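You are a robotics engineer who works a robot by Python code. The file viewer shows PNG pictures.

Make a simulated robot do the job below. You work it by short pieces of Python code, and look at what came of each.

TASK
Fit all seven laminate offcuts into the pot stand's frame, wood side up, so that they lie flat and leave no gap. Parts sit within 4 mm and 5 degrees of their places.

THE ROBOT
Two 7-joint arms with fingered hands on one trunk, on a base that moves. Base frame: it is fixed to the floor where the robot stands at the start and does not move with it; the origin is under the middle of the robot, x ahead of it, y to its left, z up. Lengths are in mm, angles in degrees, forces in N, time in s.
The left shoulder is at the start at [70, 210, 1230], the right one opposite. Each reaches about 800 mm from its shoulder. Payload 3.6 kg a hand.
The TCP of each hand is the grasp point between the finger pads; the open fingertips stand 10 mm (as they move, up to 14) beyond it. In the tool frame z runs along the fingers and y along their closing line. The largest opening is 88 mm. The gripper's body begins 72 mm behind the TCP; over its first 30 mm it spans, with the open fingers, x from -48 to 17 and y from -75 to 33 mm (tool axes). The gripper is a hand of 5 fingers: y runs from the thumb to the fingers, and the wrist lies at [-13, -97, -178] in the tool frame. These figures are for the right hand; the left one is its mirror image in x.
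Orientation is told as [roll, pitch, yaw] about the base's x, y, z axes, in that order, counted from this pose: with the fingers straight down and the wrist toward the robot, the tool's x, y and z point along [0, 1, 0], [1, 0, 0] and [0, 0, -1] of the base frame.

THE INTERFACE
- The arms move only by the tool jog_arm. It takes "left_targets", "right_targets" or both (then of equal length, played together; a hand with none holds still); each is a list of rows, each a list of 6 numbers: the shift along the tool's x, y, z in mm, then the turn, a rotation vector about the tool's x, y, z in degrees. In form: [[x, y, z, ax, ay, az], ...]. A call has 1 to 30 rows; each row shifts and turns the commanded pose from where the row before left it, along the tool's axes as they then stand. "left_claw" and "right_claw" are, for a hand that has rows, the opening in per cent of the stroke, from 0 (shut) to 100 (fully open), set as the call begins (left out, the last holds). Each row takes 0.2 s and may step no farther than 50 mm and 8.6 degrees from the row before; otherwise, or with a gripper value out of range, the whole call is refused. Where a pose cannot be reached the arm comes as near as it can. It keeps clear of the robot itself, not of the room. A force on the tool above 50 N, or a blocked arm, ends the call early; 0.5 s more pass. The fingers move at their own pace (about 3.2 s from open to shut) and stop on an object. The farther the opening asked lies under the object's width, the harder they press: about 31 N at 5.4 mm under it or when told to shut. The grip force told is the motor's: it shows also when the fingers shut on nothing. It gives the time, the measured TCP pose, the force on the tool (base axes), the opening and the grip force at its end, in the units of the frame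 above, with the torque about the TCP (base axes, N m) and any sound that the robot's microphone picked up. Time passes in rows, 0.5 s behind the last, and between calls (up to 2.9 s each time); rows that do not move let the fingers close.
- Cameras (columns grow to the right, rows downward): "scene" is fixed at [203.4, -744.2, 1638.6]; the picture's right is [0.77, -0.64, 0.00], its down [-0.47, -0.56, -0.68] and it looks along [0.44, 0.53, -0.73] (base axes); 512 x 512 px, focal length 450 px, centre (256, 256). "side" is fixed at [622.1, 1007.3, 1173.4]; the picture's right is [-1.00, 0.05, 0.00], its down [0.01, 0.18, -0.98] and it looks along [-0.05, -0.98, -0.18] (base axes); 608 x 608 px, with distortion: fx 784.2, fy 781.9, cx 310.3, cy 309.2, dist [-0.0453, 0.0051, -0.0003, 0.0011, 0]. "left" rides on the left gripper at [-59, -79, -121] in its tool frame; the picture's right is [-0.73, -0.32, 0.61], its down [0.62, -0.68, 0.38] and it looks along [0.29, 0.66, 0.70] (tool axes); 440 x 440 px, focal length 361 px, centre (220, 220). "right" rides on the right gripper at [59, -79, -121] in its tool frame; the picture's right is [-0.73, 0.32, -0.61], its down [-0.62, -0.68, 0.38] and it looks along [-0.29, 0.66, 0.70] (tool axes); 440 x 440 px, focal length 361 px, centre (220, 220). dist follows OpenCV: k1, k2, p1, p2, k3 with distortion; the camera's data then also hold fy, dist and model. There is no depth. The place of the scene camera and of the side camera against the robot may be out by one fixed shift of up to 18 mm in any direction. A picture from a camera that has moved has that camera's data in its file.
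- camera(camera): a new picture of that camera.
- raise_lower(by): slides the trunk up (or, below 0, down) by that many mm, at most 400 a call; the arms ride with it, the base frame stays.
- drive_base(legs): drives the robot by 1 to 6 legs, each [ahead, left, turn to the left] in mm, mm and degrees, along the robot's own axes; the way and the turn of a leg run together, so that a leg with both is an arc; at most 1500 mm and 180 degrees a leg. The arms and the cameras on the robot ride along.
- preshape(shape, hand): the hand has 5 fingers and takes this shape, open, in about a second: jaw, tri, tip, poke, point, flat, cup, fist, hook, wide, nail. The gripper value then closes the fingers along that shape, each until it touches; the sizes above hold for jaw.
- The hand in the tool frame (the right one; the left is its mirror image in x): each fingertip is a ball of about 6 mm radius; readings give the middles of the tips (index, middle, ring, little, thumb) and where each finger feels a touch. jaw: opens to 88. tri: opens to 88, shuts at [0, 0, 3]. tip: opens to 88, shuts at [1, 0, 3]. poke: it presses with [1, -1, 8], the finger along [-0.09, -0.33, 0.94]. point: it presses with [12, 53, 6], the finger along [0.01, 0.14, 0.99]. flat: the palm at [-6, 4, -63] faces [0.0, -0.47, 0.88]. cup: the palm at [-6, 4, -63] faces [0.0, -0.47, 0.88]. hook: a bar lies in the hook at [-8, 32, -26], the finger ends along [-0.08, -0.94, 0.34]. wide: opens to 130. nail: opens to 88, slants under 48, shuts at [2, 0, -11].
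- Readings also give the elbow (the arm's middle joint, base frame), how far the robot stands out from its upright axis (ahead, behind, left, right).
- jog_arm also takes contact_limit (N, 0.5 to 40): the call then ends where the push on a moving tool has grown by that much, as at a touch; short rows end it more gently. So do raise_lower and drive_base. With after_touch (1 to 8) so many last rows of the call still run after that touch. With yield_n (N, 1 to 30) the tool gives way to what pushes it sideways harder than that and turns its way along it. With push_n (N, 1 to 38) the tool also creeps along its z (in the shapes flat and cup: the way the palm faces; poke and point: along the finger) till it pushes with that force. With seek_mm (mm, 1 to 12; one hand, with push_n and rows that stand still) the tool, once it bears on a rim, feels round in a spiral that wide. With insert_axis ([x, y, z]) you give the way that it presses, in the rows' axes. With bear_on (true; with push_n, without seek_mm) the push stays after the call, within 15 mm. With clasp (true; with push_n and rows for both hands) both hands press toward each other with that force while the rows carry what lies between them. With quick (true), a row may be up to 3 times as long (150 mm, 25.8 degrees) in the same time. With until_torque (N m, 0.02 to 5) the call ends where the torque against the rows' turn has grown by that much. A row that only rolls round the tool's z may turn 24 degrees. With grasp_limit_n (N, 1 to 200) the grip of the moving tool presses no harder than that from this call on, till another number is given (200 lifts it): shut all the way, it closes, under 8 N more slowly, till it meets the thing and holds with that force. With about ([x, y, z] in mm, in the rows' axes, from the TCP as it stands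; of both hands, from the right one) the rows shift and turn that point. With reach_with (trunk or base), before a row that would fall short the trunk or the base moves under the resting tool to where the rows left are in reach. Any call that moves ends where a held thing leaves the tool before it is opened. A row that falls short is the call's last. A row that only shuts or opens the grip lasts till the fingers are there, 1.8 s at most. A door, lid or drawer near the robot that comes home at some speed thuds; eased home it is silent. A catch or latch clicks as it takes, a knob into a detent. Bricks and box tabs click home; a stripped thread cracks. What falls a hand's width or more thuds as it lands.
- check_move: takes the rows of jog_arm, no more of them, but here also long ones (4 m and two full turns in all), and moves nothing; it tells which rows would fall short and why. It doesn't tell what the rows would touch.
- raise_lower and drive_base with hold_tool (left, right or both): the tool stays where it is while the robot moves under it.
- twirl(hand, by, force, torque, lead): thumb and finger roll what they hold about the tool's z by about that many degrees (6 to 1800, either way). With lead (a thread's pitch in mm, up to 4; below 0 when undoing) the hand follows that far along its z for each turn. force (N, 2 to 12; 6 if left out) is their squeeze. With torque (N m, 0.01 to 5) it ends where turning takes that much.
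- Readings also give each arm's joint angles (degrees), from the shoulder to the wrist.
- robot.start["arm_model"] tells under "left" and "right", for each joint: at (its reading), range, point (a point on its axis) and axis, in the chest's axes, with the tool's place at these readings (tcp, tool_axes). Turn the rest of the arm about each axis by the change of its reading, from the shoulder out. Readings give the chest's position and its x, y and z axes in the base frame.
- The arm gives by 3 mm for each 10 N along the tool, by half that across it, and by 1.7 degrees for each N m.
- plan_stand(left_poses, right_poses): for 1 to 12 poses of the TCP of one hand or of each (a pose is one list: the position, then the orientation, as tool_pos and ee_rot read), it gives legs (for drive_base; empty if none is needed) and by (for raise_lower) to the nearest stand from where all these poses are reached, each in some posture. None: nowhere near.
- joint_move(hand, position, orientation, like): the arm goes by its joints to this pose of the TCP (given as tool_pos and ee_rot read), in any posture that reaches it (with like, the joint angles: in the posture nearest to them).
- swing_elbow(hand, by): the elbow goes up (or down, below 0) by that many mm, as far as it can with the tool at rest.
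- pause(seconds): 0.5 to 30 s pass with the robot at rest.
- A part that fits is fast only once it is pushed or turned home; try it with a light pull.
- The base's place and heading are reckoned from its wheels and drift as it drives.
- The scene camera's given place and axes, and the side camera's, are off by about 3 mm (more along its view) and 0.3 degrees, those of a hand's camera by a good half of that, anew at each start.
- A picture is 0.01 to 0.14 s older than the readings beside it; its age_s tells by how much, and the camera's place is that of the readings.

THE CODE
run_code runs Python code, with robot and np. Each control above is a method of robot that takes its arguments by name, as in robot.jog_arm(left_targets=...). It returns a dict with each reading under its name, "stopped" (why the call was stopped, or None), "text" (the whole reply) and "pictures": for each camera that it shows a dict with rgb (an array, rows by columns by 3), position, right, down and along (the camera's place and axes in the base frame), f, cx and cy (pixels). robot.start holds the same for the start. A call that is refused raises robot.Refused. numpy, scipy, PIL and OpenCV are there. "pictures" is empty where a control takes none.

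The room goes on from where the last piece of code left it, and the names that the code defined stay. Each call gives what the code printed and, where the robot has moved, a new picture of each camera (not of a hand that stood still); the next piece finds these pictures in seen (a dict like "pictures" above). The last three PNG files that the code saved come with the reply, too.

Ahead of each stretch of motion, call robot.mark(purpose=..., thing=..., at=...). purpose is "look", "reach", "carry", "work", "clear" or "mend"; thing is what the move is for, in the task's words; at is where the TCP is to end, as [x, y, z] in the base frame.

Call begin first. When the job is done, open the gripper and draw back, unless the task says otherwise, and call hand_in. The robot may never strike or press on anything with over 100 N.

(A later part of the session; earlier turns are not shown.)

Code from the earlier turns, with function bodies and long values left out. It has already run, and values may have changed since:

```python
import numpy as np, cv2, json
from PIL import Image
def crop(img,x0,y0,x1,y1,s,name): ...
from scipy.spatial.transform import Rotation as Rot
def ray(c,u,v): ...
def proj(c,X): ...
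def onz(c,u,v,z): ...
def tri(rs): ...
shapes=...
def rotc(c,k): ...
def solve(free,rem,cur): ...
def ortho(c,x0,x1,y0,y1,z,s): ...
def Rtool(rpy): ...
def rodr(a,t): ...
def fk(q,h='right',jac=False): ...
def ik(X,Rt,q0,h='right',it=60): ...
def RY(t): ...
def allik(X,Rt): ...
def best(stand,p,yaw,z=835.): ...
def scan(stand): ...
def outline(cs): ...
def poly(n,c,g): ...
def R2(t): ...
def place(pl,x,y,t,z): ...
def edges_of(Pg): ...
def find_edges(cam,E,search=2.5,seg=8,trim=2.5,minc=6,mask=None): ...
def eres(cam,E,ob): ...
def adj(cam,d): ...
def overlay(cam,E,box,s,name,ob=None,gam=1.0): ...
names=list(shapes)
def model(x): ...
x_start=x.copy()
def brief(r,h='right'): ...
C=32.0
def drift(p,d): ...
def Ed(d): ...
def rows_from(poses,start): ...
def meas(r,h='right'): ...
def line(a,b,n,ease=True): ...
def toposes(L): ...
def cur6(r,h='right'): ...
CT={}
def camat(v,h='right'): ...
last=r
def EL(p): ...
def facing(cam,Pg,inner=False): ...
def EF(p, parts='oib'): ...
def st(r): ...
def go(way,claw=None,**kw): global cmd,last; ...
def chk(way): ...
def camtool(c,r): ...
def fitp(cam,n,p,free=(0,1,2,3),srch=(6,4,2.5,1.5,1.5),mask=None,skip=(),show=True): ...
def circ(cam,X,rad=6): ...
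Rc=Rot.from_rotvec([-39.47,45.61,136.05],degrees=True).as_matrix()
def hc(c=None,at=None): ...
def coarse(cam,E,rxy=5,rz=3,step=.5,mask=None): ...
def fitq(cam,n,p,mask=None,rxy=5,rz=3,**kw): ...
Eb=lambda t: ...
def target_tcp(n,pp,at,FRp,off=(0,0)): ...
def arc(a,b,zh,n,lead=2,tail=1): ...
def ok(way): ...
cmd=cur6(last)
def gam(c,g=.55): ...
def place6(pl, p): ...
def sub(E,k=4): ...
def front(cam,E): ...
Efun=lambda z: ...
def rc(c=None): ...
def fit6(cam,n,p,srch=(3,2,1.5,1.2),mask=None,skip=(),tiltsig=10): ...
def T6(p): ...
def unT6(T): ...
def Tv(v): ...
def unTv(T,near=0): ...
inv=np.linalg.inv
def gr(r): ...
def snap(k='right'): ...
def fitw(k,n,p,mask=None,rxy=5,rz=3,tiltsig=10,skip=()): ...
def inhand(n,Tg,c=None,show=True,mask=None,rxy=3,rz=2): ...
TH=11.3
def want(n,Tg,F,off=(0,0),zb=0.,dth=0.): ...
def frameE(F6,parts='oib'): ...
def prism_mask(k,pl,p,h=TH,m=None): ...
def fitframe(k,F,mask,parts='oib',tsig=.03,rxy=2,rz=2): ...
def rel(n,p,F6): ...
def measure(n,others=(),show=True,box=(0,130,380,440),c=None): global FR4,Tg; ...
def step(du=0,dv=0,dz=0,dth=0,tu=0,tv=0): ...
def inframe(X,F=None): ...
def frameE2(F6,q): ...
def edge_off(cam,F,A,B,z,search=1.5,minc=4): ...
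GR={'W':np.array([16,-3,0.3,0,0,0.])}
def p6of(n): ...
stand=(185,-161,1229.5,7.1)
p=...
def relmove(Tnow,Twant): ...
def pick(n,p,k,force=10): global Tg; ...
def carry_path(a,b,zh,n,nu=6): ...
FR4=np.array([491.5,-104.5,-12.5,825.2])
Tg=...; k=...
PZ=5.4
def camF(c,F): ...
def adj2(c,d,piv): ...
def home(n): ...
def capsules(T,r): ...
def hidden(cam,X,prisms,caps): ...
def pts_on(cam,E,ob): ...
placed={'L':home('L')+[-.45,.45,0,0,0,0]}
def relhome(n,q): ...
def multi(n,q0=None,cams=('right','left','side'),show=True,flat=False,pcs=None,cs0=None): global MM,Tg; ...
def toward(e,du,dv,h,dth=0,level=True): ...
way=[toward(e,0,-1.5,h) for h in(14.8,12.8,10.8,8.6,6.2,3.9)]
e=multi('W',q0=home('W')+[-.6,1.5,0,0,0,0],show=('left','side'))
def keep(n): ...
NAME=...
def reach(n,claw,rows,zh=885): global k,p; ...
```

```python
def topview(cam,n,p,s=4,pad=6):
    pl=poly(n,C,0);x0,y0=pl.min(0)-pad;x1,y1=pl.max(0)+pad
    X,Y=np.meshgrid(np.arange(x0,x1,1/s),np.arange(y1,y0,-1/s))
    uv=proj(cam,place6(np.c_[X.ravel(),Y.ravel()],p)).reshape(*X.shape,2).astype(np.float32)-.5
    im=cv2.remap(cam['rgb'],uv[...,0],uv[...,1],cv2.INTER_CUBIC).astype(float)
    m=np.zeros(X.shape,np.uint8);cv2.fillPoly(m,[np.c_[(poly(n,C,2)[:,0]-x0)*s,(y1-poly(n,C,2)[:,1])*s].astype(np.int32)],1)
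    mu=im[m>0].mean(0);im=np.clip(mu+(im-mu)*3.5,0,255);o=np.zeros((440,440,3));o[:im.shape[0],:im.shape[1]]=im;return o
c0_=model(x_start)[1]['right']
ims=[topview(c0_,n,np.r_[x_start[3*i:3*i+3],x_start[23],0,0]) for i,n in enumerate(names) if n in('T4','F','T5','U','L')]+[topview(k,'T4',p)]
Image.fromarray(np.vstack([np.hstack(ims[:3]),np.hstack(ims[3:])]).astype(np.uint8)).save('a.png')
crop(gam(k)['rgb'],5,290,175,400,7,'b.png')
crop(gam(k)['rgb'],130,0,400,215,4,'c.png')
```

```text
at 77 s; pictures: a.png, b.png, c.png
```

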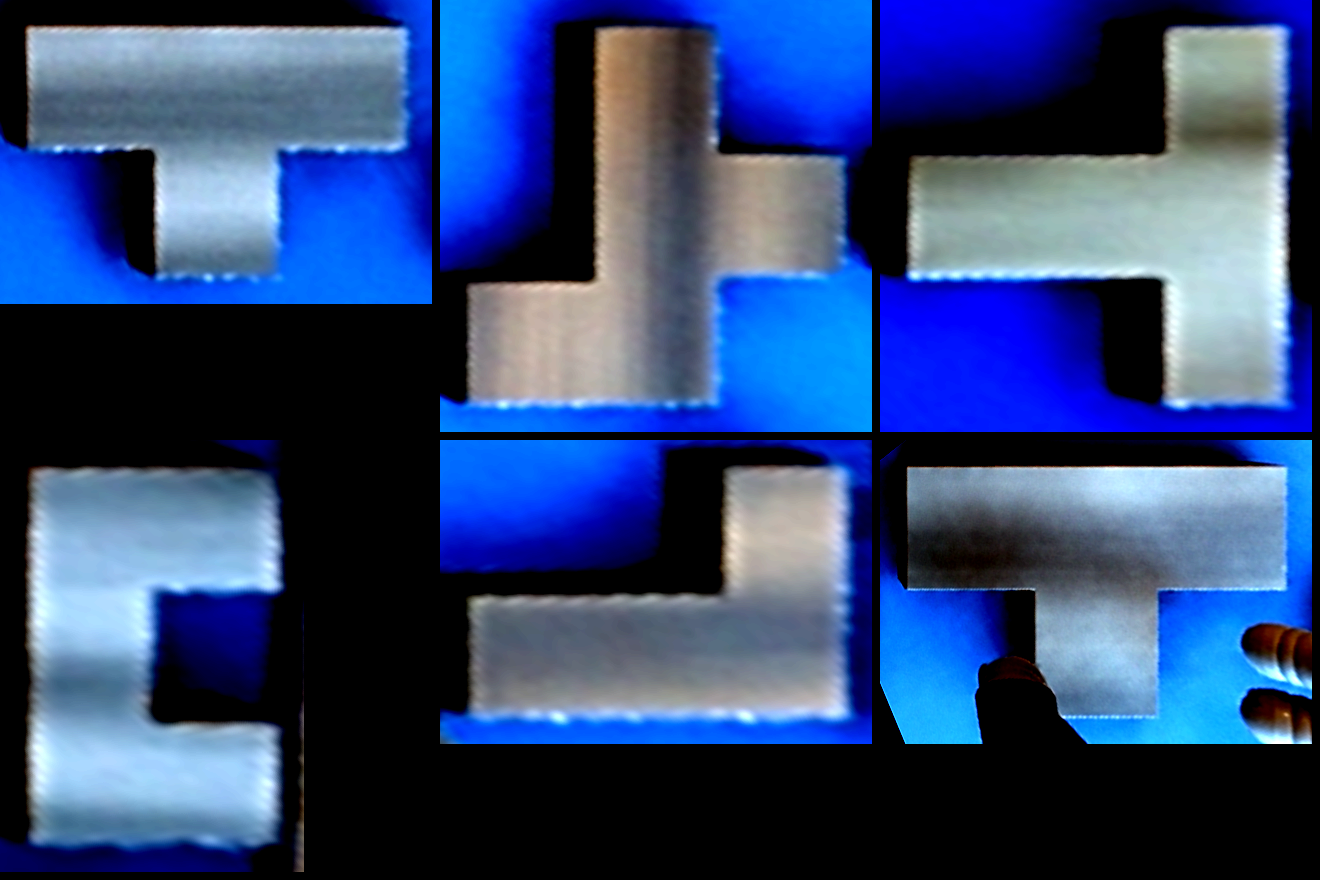

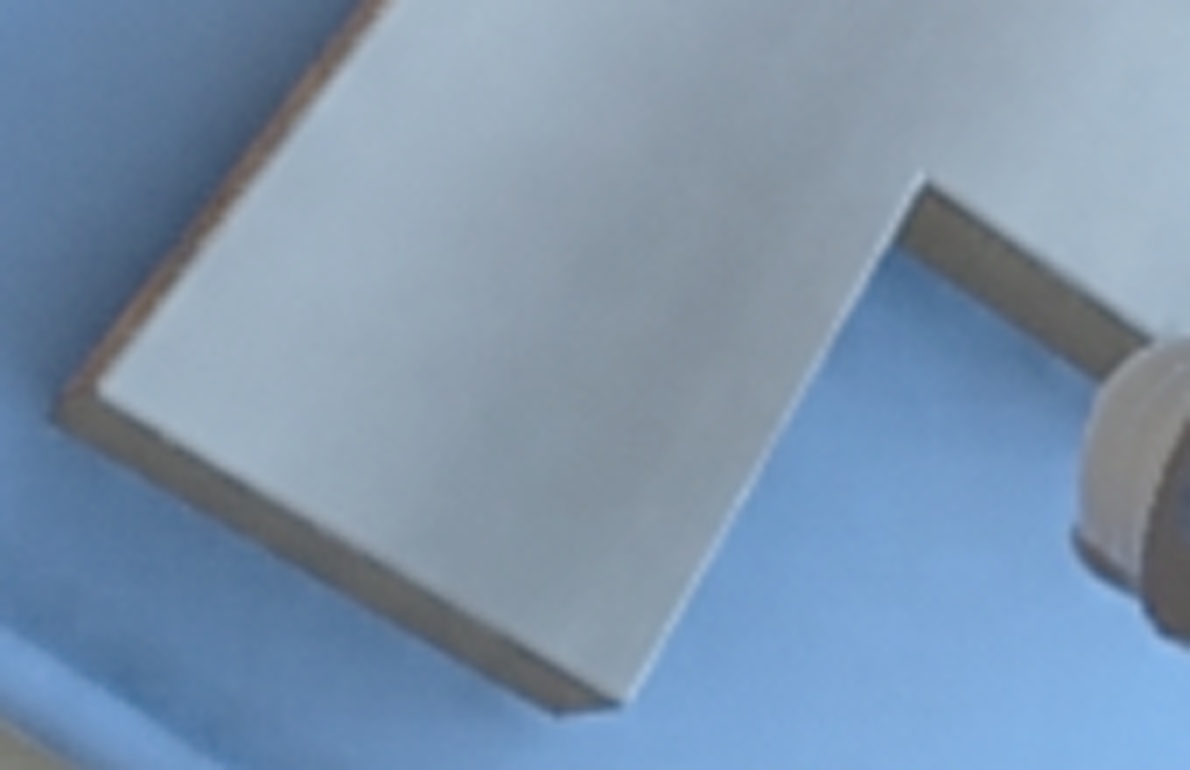

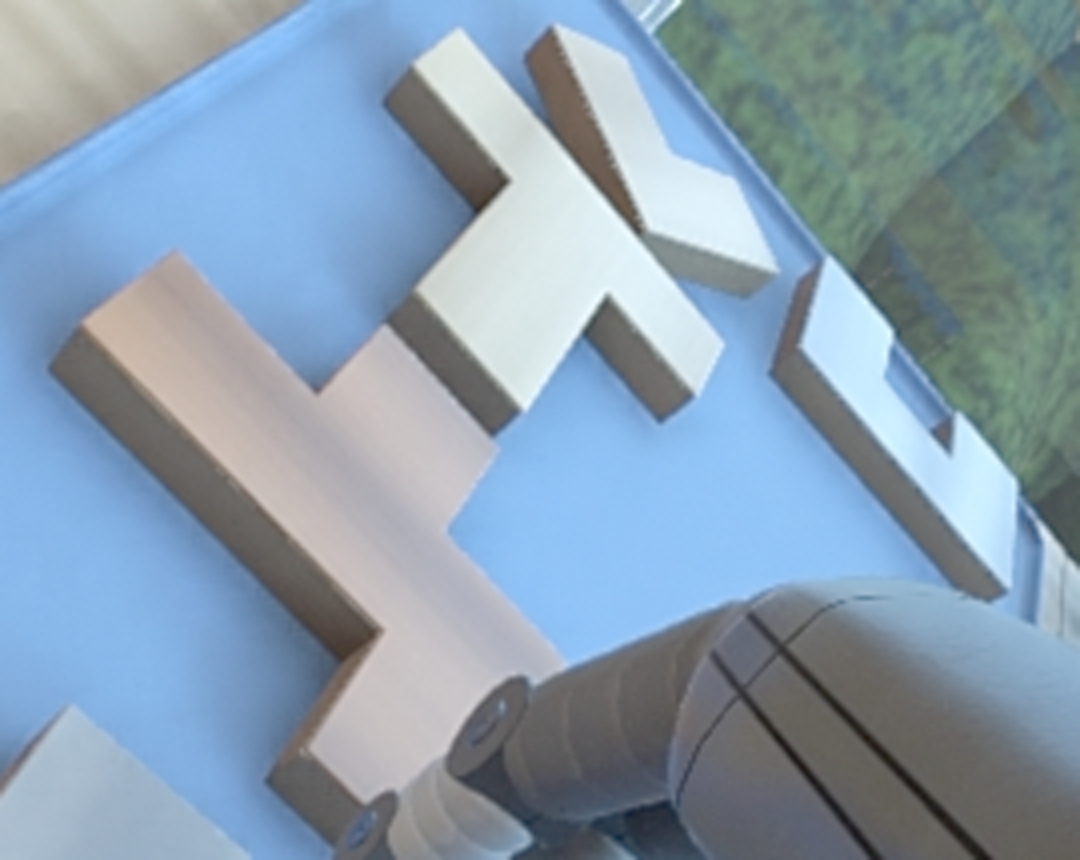

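```python
def hover(n,Tg,off,near,h=16.5):
    c5_=cmd[5];cmd[5]=near;v=want(n,Tg,FR4,off,h+PZ-TH);cmd[5]=c5_;return v
def carry(n,off,near,segs,zh=860):
    global Tg,k
    g0=unTv(inv(Tg));hov=hover(n,Tg,off,near);path=carry_path(cmd,hov,zh,sum(segs));i=0
    robot.mark(purpose='carry',thing=NAME[n],at=(hov[:3]-[0,0,14]).tolist())
    for s in segs:
        way=path[i:i+s];i+=s
        if i==len(path) and len(segs)>1:
            dh=hover(n,Tg,off,near)-hov;way=[w+dh*(j+1)/s for j,w in enumerate(way)]
        if not ok(way):return False
        r=go(way)
        if r['stopped']:return False
        Tg,k,E,ob=inhand(n,Tg);g=unTv(inv(Tg),g0[5])
        if g[2]-g0[2]>1.2 or np.abs(g[3:5]-g0[3:5]).max()>5:
            overlay(gam(k),E,(0,60,400,440),2.5,'a.png',ob);return False
    return True
hov=hover('T4',inv(Tv(GR['T4'])),(0,-2.5),0);print(hov,best(stand,hov[:2],hov[5]))
if ok(line(cmd,hov+[0,0,12,0,0,0],25,False)+[hov,hov-[0,0,17,0,0,0]]) and pick('T4',p,k,12):
    if carry('T4',(0,-2.5),0,(22,26)): e=multi('T4',show=('right','left'))
```

```text
[606.52 -34.74 847.8    0.     0.   -12.5 ] (np.float64(9.39147366985618), array([  91.11,  -13.61, -133.9 ,   91.1 ,   58.59,  -71.37,  140.99]), array([ 360.88, -116.09,  -13.95]))
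every row is in reach
t 78.8 stop None
  meas [ 520.6 -474.   827.3    0.2   -0.4    9.6] meas-cmd [-0.14 -0.53 -0.23  0.   -0.38  0.08]
  F [0.2, -0.1, -0.1] M [-0.02, -0.01, -0.03] open 44.1 gf 0.1 tips [[7.5, 28.0, 3.2], [-7.0, 28.1, 3.1], [-0.3, -29.2, 2.5]]
  q [50.7, 94.1, -109.8, 130.6, -11.1, -35.5, 95.5] chest [184.4, -164.2, 1229.9]
  + right joints allow a turn about the tool's z of [50.0, -20.0]
   grip [  1.44 -33.14   1.61   0.04  -0.33   0.01] 84 0.06
t 80.5 stop None
  meas [ 520.5 -474.1  827.1    0.2   -0.3    9.6] meas-cmd [-0.24 -0.63 -0.43  0.   -0.28  0.08]
  F [0.2, 0.0, -0.8] M [-0.03, -0.01, 0.02] open 26.6 gf 12.2 tips [[6.3, 18.1, 2.0], [-7.7, 18.5, 3.0], [0.2, -20.4, 1.7]]
  q [50.7, 94.0, -109.8, 130.6, -11.1, -35.5, 95.5] chest [184.4, -164.2, 1229.9]
  + right_mean force [0.2, -0.13, 0.01]
  + right_touch [[7.2, 14.5, 3.6], [-8.2, 14.7, 3.0], None, None, [0.1, -15.6, 3.3]]
  + right joints allow a turn about the tool's z of [50.0, -20.0]
   grip [  1.67 -33.     1.24   0.16  -0.33   1.11] 78 0.08
every row is in reach
t 82.0 stop stopped in row 5 (right hand): the held thing left the tool; the commanded pose is now the measured one
  meas [ 522.9 -466.8  852.4    0.    -0.3    9. ] meas-cmd [ -34.61 -180.34   -7.6    -0.18   -0.15    8.41]
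  F [0.4, -0.3, 0.6] M [-0.03, 0.0, -0.02] open 0.3 gf 0.0 tips [[6.5, 6.9, 3.0], [-7.4, 4.7, 3.9], [-0.3, -6.1, 2.4]]
  q [55.8, 97.2, -111.1, 135.3, -4.0, -37.3, 88.9] chest [184.0, -162.7, 1228.6]
  + right joints allow a turn about the tool's z of [40.0, -30.0]
  + stopped in row 5 (right hand) the held thing left the tool; the commanded pose is now the measured one
at 82 s; pictures: scene, right, side
```

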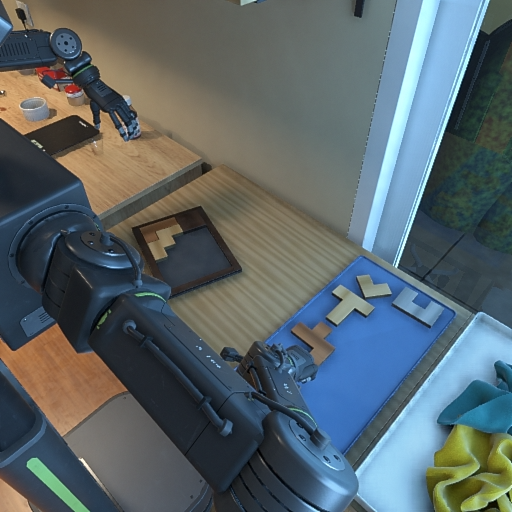

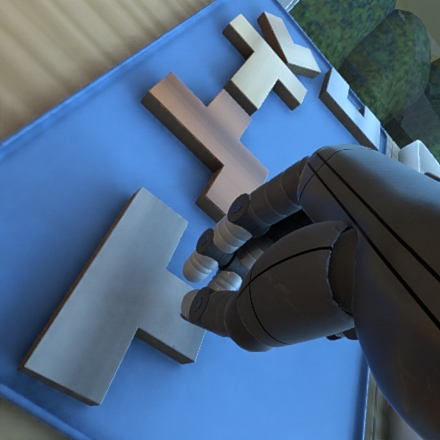

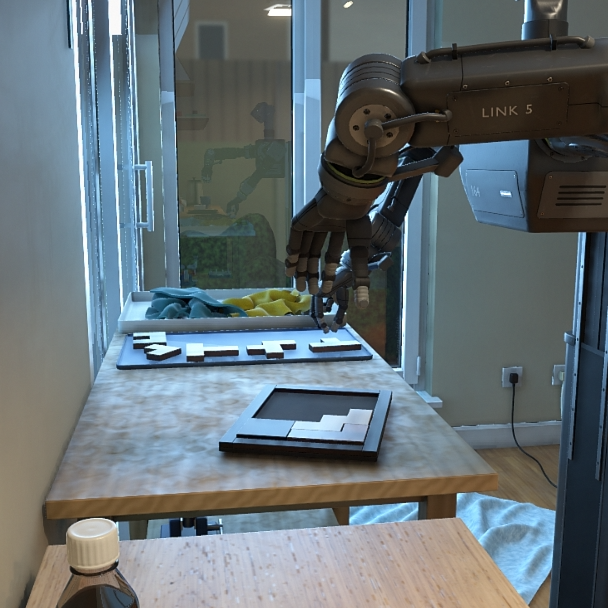

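```python
k=rc();cmd=(cur6(last)+k['v6'])/2
p,E,ob=fitw(k,'T4',p,tiltsig=.3);print(p,len(ob),np.median(np.abs(eres(k,E,ob))))
def pick(n,p,k,force=10,pre=0,claw=None):
    global Tg
    tgt=relmove(Tv(k['v6']),T6(np.r_[p[:4],0,0])@Tv(GR[n]))
    way=line(cmd,tgt,5) if not pre else line(cmd,tgt+[0,0,14,0,0,0],pre,False)+line(tgt+[0,0,14,0,0,0],tgt,4,False)
    r=go(way,claw=claw,contact_limit=6)
    if r['stopped']: return False
    Tg,k,E,ob=inhand(n,inv(Tv(GR[n])));dz=unTv(inv(Tg))[2]-GR[n][2]
    r=go([cmd] if abs(dz)<.45 else [cmd-[0,0,dz,0,0,0]]*6,claw=0,grasp_limit_n=force)
    Tg,k,E,ob=inhand(n,Tg)
    t=r.get('right_touch');return t is not None and all(t[i] is not None for i in(0,1,4))
GR['T4']=np.array([1.5,-31.5,-1.1,0,0,0.])
robot.mark(purpose='mend',thing=NAME['T4'],at=unTv(T6(p)@Tv(GR['T4']))[:3].tolist())
if len(ob)>55 and pick('T4',p,k,15,pre=8,claw=50):
    r=go([cmd+[0,0,2,0,0,0],cmd+[0,0,5,0,0,0]]);Tg,k,E,ob=inhand('T4',Tg)
overlay(gam(k),E,(0,100,400,440),2.5,'a.png',ob)
```

```text
[ 512.57 -440.25   11.72  827.43   -0.01    0.07] 75 0.04370841577218165
t 84.9 stop None
  meas [ 521.9 -471.9  826.9    0.     0.    11.6] meas-cmd [ 0.69 -0.92  0.4   0.04 -0.02 -0.09]
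  F [-0.6, -0.9, 0.0] M [0.0, 0.03, 0.02] open 42.5 gf 0.0 tips [[8.0, 28.2, 4.6], [-6.3, 27.7, 4.1], [-0.1, -28.9, 2.8]]
  q [54.6, 94.0, -113.2, 130.2, -9.9, -34.0, 92.8] chest [184.1, -162.7, 1228.6]
  + right joints allow a turn about the tool's z of [50.0, -20.0]
   grip [  2.23 -31.83  -0.65  -0.     0.15  -0.21] 81 0.06
t 86.6 stop None
  meas [ 521.8 -471.8  826.7    0.     0.    11.6] meas-cmd [ 0.59 -0.82  0.2   0.04 -0.02 -0.09]
  F [-1.3, 0.3, -0.3] M [0.04, -0.01, 0.04] open 25.4 gf 14.9 tips [[6.7, 17.9, 3.2], [-6.7, 17.7, 3.3], [-0.5, -21.1, 2.1]]
  q [54.6, 94.0, -113.3, 130.2, -10.0, -34.0, 92.9] chest [184.1, -162.7, 1228.6]
  + right_mean force [0.17, 0.1, 0.03]
  + right_touch [[6.9, 13.6, 3.1], [-7.3, 14.1, 3.8], None, None, [0.5, -17.1, 1.4]]
  + right joints allow a turn about the tool's z of [50.0, -20.0]
   grip [  1.89 -31.6   -1.67   1.01   0.07  -0.51] 82 0.09
t 87.5 stop None
  meas [ 521.9 -471.4  829.5    0.     0.    11.6] meas-cmd [ 0.69 -0.42 -2.    0.04 -0.02 -0.09]
  F [0.4, 0.3, 0.4] M [-0.03, -0.01, 0.01] open 25.4 gf 15.0 tips [[6.7, 17.9, 3.2], [-6.7, 17.7, 3.3], [-0.5, -21.1, 2.1]]
  q [54.6, 94.8, -112.8, 131.0, -9.1, -34.1, 91.8] chest [184.0, -162.7, 1228.6]
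  + right_touch [[7.2, 14.0, 2.8], [-6.3, 14.4, 2.9], None, None, [0.2, -17.0, 1.9]]
  + right joints allow a turn about the tool's z of [50.0, -20.0]
   grip [  1.94 -31.62  -1.8    2.95  -0.22  -0.39] 80 0.1
at 87 s; pictures: scene, right, side, a.png
```

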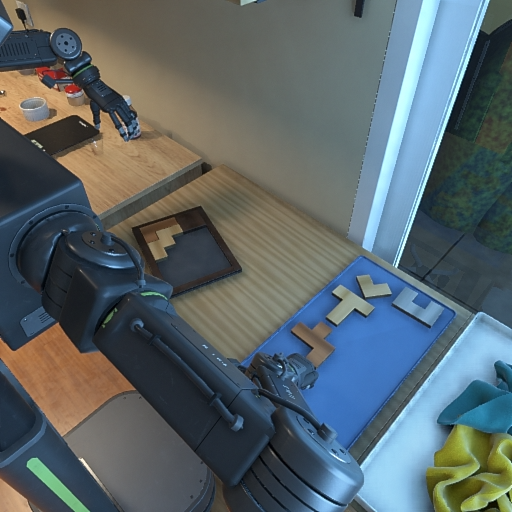

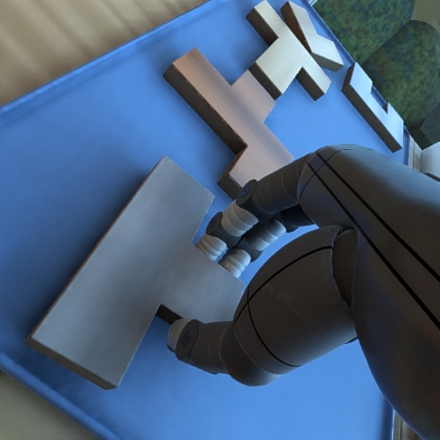

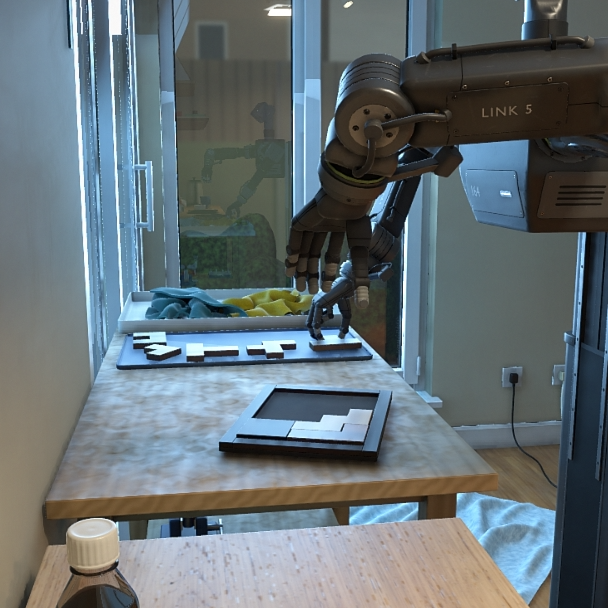

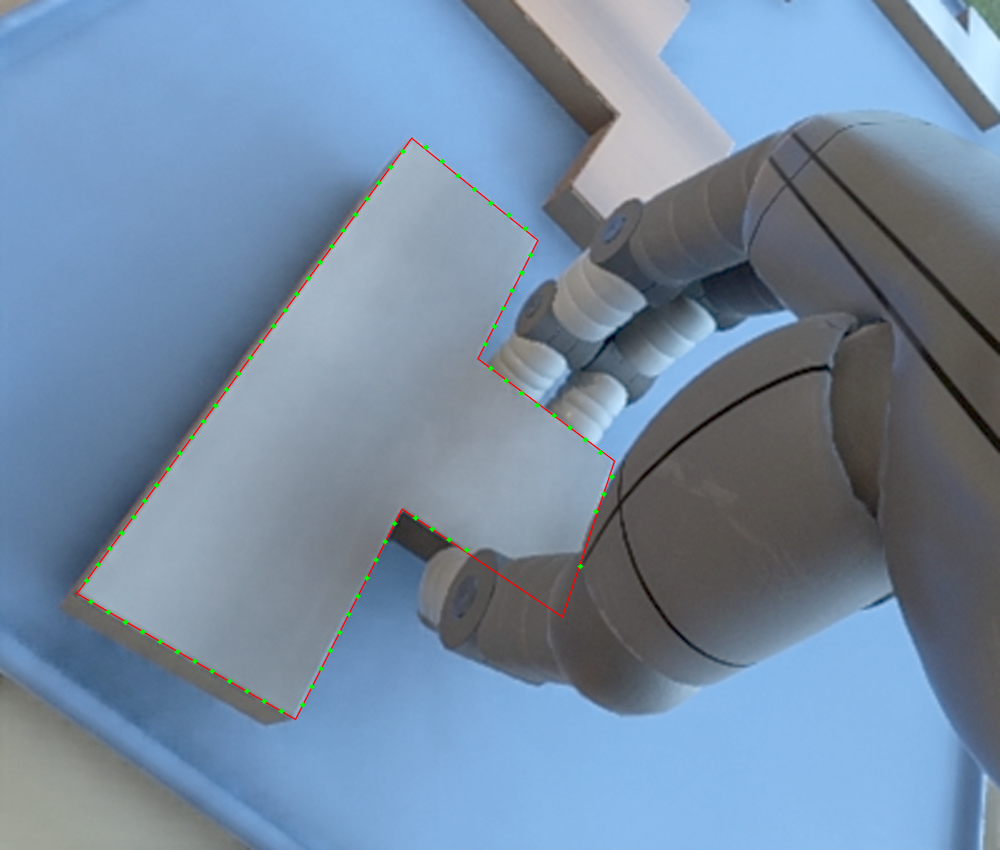

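```python
if carry('T4',(0,-2.5),0,(22,26),zh=856): e=multi('T4',show=('right','left'))
```

```text
every row is in reach
t 92.5 stop None
  meas [ 557.4 -284.9  856.9    0.9   -0.1    1.1] meas-cmd [-0.62 -0.41  0.9  -0.33 -0.02 -0.1 ]
  F [0.0, 0.4, -0.5] M [-0.04, 0.0, 0.03] open 25.4 gf 14.9 tips [[6.7, 17.9, 3.2], [-6.7, 17.7, 3.3], [-0.5, -21.1, 2.1]]
  q [60.4, 56.2, -108.1, 137.2, 8.6, -81.1, 103.7] chest [183.7, -163.2, 1229.1]
  + right_touch [[6.5, 14.2, 2.8], [-7.1, 14.3, 2.2], None, None, [-0.5, -17.0, 2.3]]
  + right joints allow a turn about the tool's z of [0.0, -70.0]
   grip [  1.2  -31.45  -0.22   2.95   1.14  -0.52] 80 0.11
at 92 s; pictures: scene, right, side, a.png
```

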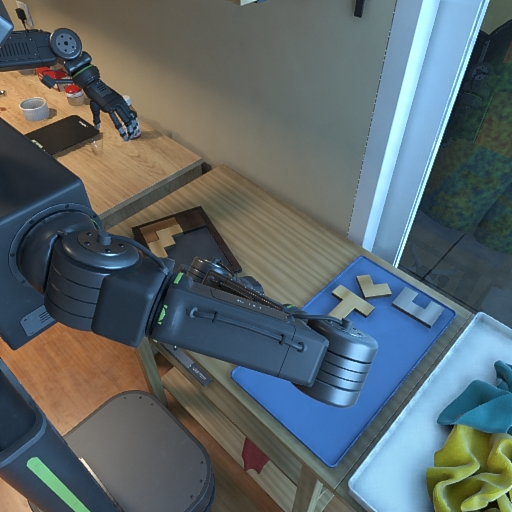

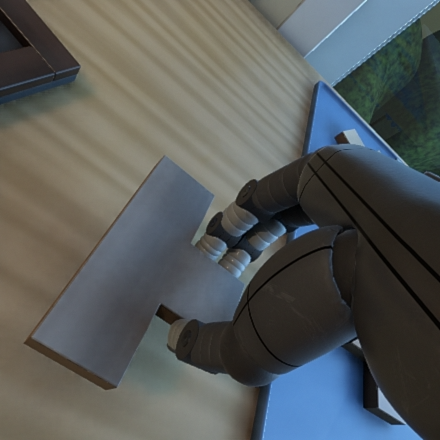

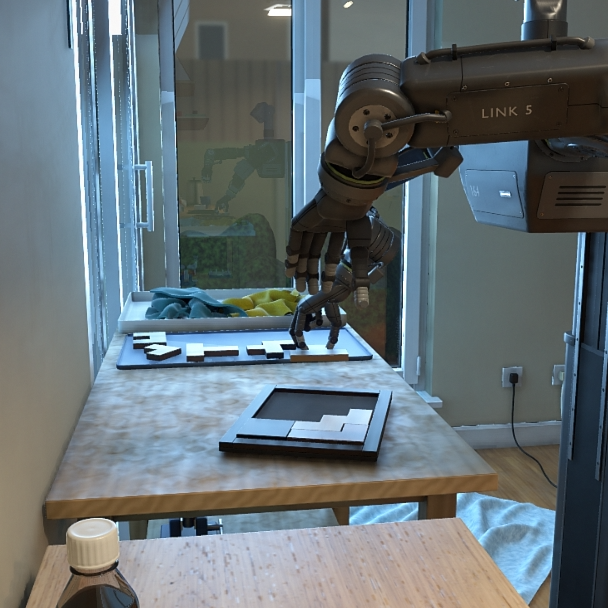

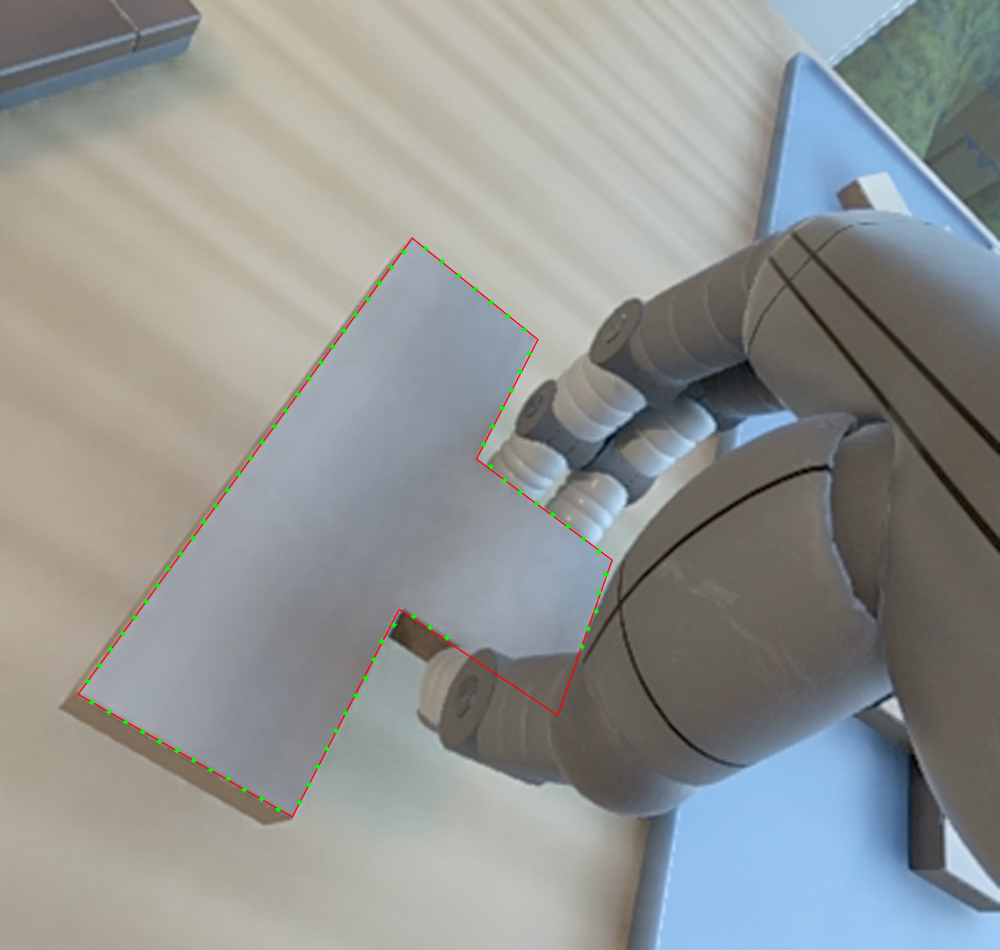

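```python
hov=hover('T4',inv(Tv(np.array([1.55,-31.5,-1,2.95,.45,-.45]))),(0,-2.5),0)
n_=28;w=np.minimum(1,np.minimum(np.arange(1,n_+1)/2,np.arange(n_,0,-1)/6));s=np.cumsum(w)/w.sum()
way=[cmd+(hov-cmd)*t for t in s]
for i,v in enumerate(way): t=min(1,(n_-1-i)/6);v[2]=hov[2]+(856-hov[2])*(.4*t+.6*(3*t*t-2*t**3))
if ok(way+[hov-[0,0,17,0,0,0]]):
    robot.mark(purpose='carry',thing=NAME['T4'],at=(hov[:3]-[0,0,16]).tolist())
    r=go(way)
    if not r['stopped']: e=multi('T4',show=('right','left'))
```

```text
every row is in reach
t 98.7 stop None
  meas [607.  -32.5 845.8   3.1   0.6 -12.9] meas-cmd [-0.08  1.34 -0.3   0.15  0.15  0.05]
  F [-0.1, 0.1, -1.0] M [-0.02, 0.03, -0.04] open 24.9 gf 15.2 tips [[8.9, 17.8, 2.9], [-7.8, 17.6, 3.8], [-0.5, -21.1, 2.1]]
  q [83.8, -5.0, -123.0, 94.6, 48.1, -80.4, 136.9] chest [184.7, -161.1, 1228.2]
  + right_touch [[8.3, 13.2, 2.4], [-8.3, 14.9, 3.2], None, None, [-0.4, -16.6, 1.9]]
  + right joints allow a turn about the tool's z of [50.0, -200.0]
   grip [  3.35 -33.25  -4.06   1.07  -2.44  -1.14] 80 0.14
    {'right': (63, 144, 0.11), 'left': (17, 142, 0.14), 'side': (7, 104, 0.14)} right adj [ 0.86 -1.17 -1.67]
   REL T4 du,dv,dth,height over home,tilts [-1.85 -1.47  1.   18.62 -0.08  1.95] sd [0.15 0.06 0.08 0.17]
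    {'L': [-0.78, 1.17, -0.1], 'W': [0.08, 1.1, -0.31]}
at 99 s; pictures: scene, right, side, a.png, b.png
```

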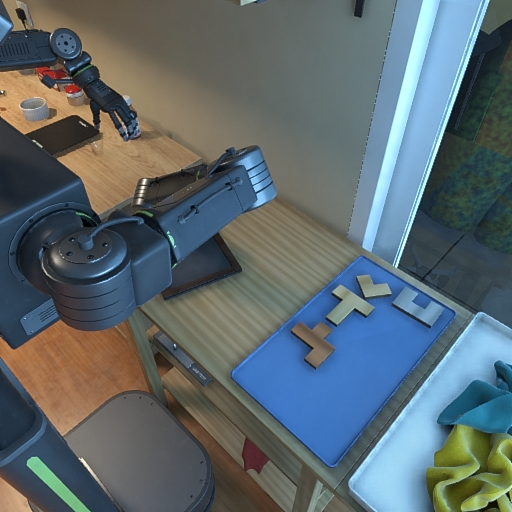

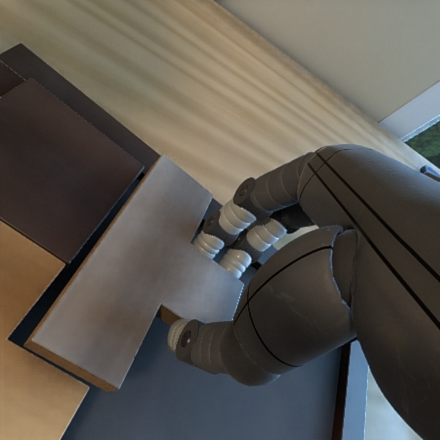

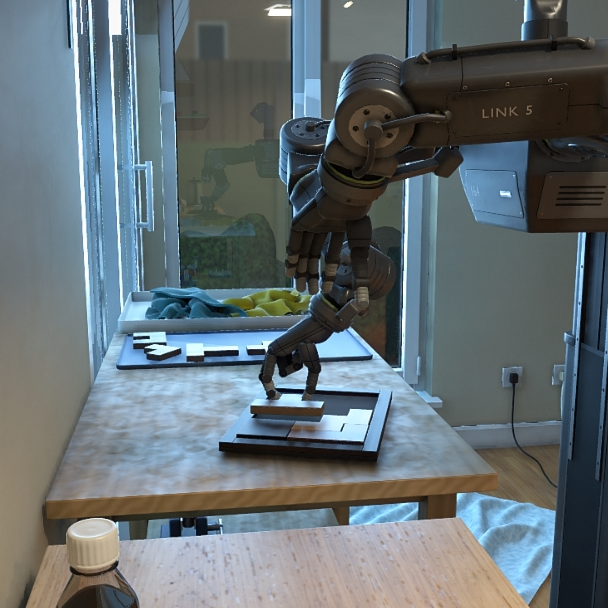

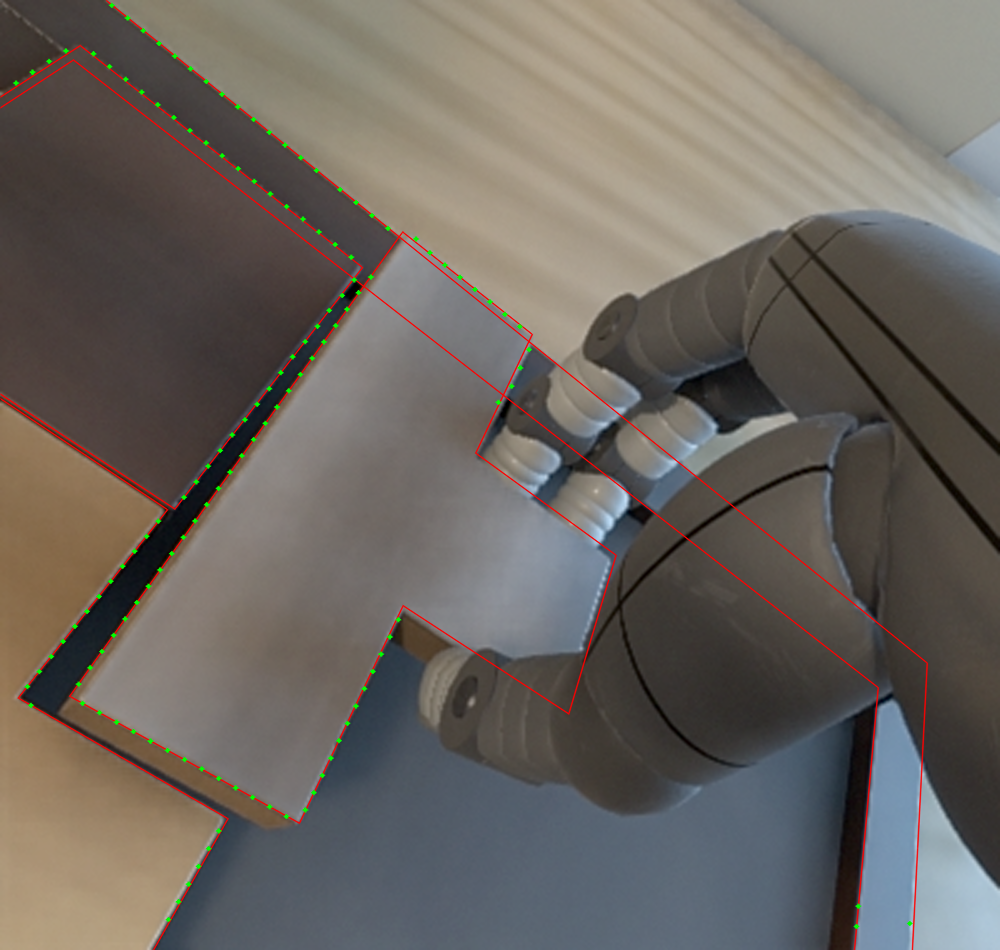

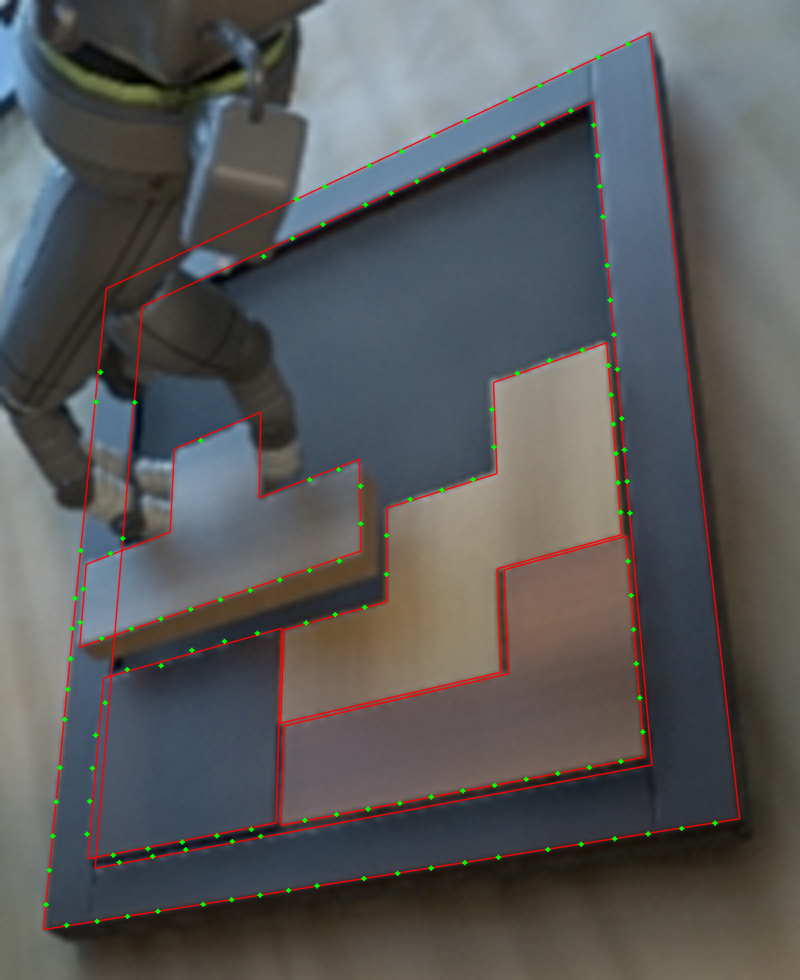

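```python
def q_from(n,Tg,c):
    k=rc(c);q=unT6(inv(T6(np.r_[FR4,0,0]))@Tv(k['v6'])@Tg);q[2]=(q[2]-home(n)[2]+180)%360-180+home(n)[2];return q
raw=MM['raw']
for gv in ([1.94,-31.62,-1.8,2.95,-.22,-.39],[1.2,-31.45,-.22,2.95,1.14,-.52]):
    e=multi('T4',q0=q_from('T4',inv(Tv(np.array(gv))),raw['right']),cs0=raw,show=True)
```

```text
{'right': (65, 142, 0.08), 'left': (18, 143, 0.12), 'side': (14, 111, 0.13)} right adj [ 0.83 -1.23 -1.07]
   REL T4 du,dv,dth,height over home,tilts [-1.02 -2.61  1.18 16.82  0.79  0.72] sd [0.15 0.05 0.09 0.12]
    {'L': [-0.82, 1.19, -0.11], 'W': [0.05, 0.98, -0.25]}
    {'right': (65, 143, 0.08), 'left': (18, 143, 0.12), 'side': (14, 111, 0.13)} right adj [ 0.81 -1.23 -1.05]
   REL T4 du,dv,dth,height over home,tilts [-1.04 -2.62  1.18 16.83  0.76  0.71] sd [0.15 0.05 0.09 0.12]
    {'L': [-0.81, 1.19, -0.11], 'W': [0.04, 0.97, -0.23]}
at 99 s; pictures: a.png, b.png, c.png
```

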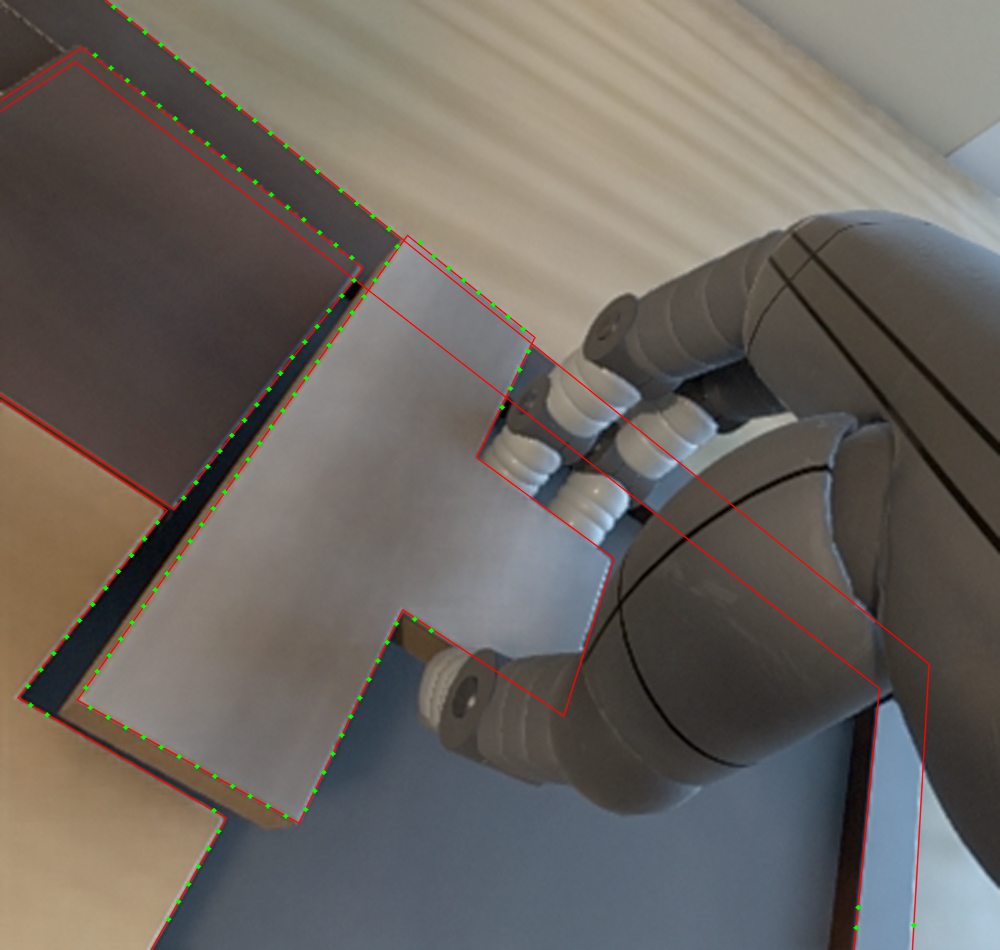

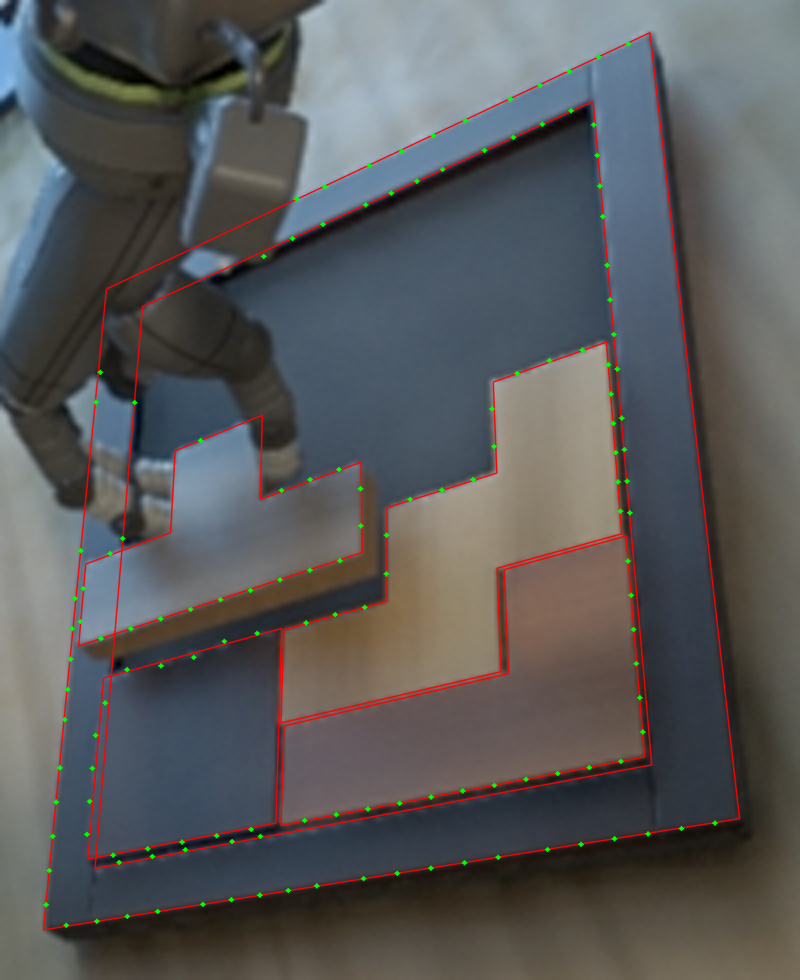

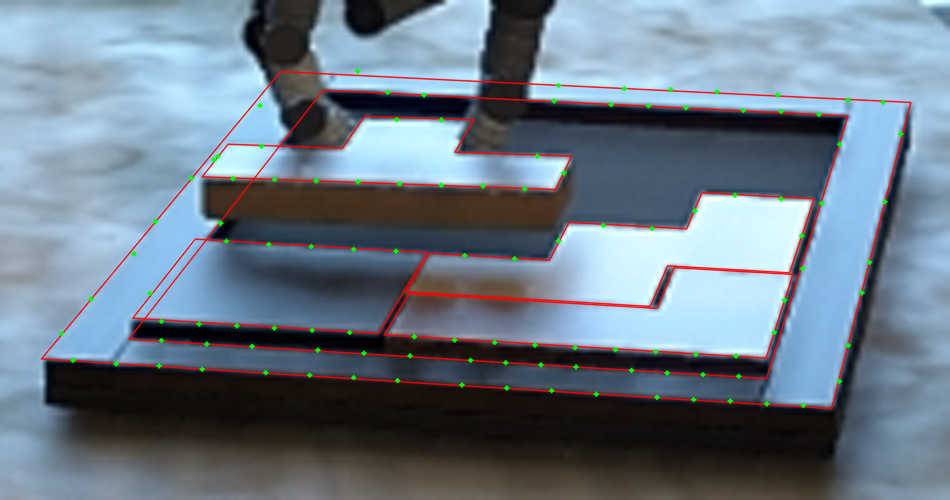

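```python
def sync(n):
    global Tg
    z=MM['z'];c=MM['cams']['right'];Rt=np.c_[c['right'],c['down'],c['along']]@Rc.T;Rt=Rot.from_matrix(Rt).as_matrix()
    T=np.eye(4);T[:3,:3]=Rt;T[:3,3]=c['position']-Rt@CT['right']['position']
    Tg=inv(T)@T6(z[:6]);MM['Tt']=T;print('    synced grip',unTv(inv(Tg)))
def aim(n,du,dv,h,dth=0,tu=0,tv=0):
    cen=np.mean(shapes[n],0)*C;hm=home(n);q=hm+[0,0,dth,0,tu,tv]
    d=np.r_[hm[:2]+R2(hm[2])@cen+[du,dv],PZ+h]-place6(cen[None],q)[0];q[[0,1,3]]+=d
    return relmove(MM['Tt'],T6(q)@inv(Tg))
def again(n,show=False,**kw):
    raw={c:snap(c) for c in('right','left','side')}
    e=multi(n,q0=q_from(n,Tg,raw['right']),cs0=raw,show=show,**kw);sync(n);return e
sync('T4')
way=[aim('T4',*a) for a in [(0,-2.3,14.8),(.3,-2,12.5),(.2,-2,10),(-.3,-2,7.5),(-.4,-1.8,5),(-.2,-1.2,2.8),(0,-.2,1.5)]]
r=go(way,contact_limit=4);e=again('T4',show=('right',))
```

```text
synced grip [  2.08 -31.94  -2.29   2.55  -0.37  -1.21]
t 100.5 stop None
  meas [607.3 -33.1 829.8   2.2  -0.2 -14.3] meas-cmd [-0.82 -1.32 -1.3   0.02  0.06 -0.18]
  F [-0.8, 0.0, -0.4] M [-0.04, 0.01, -0.03] open 25.0 gf 15.0 tips [[8.6, 18.7, 3.7], [-7.8, 17.6, 3.8], [1.5, -20.3, 1.4]]
  q [82.5, -7.3, -125.0, 91.3, 48.7, -80.2, 138.1] chest [184.7, -161.1, 1228.1]
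  + right_touch [[7.7, 14.1, 3.3], [-8.3, 15.2, 3.0], None, None, [0.3, -17.2, 1.8]]
  + right joints allow a turn about the tool's z of [40.0, -200.0]
    {'right': (64, 132, 0.06), 'left': (16, 126, 0.11), 'side': (12, 108, 0.15)} right adj [-1.    0.77  0.61]
   REL T4 du,dv,dth,height over home,tilts [-1.98  0.65 -1.36  3.01  0.16 -0.18] sd [0.22 0.1  0.1  0.19]
    {'L': [-0.81, 1.13, -0.05], 'W': [-0.02, 0.57, -0.12]}
    synced grip [  2.06 -32.15  -2.53   1.96  -0.51  -0.37]
at 100 s; pictures: scene, right, side, a.png
```

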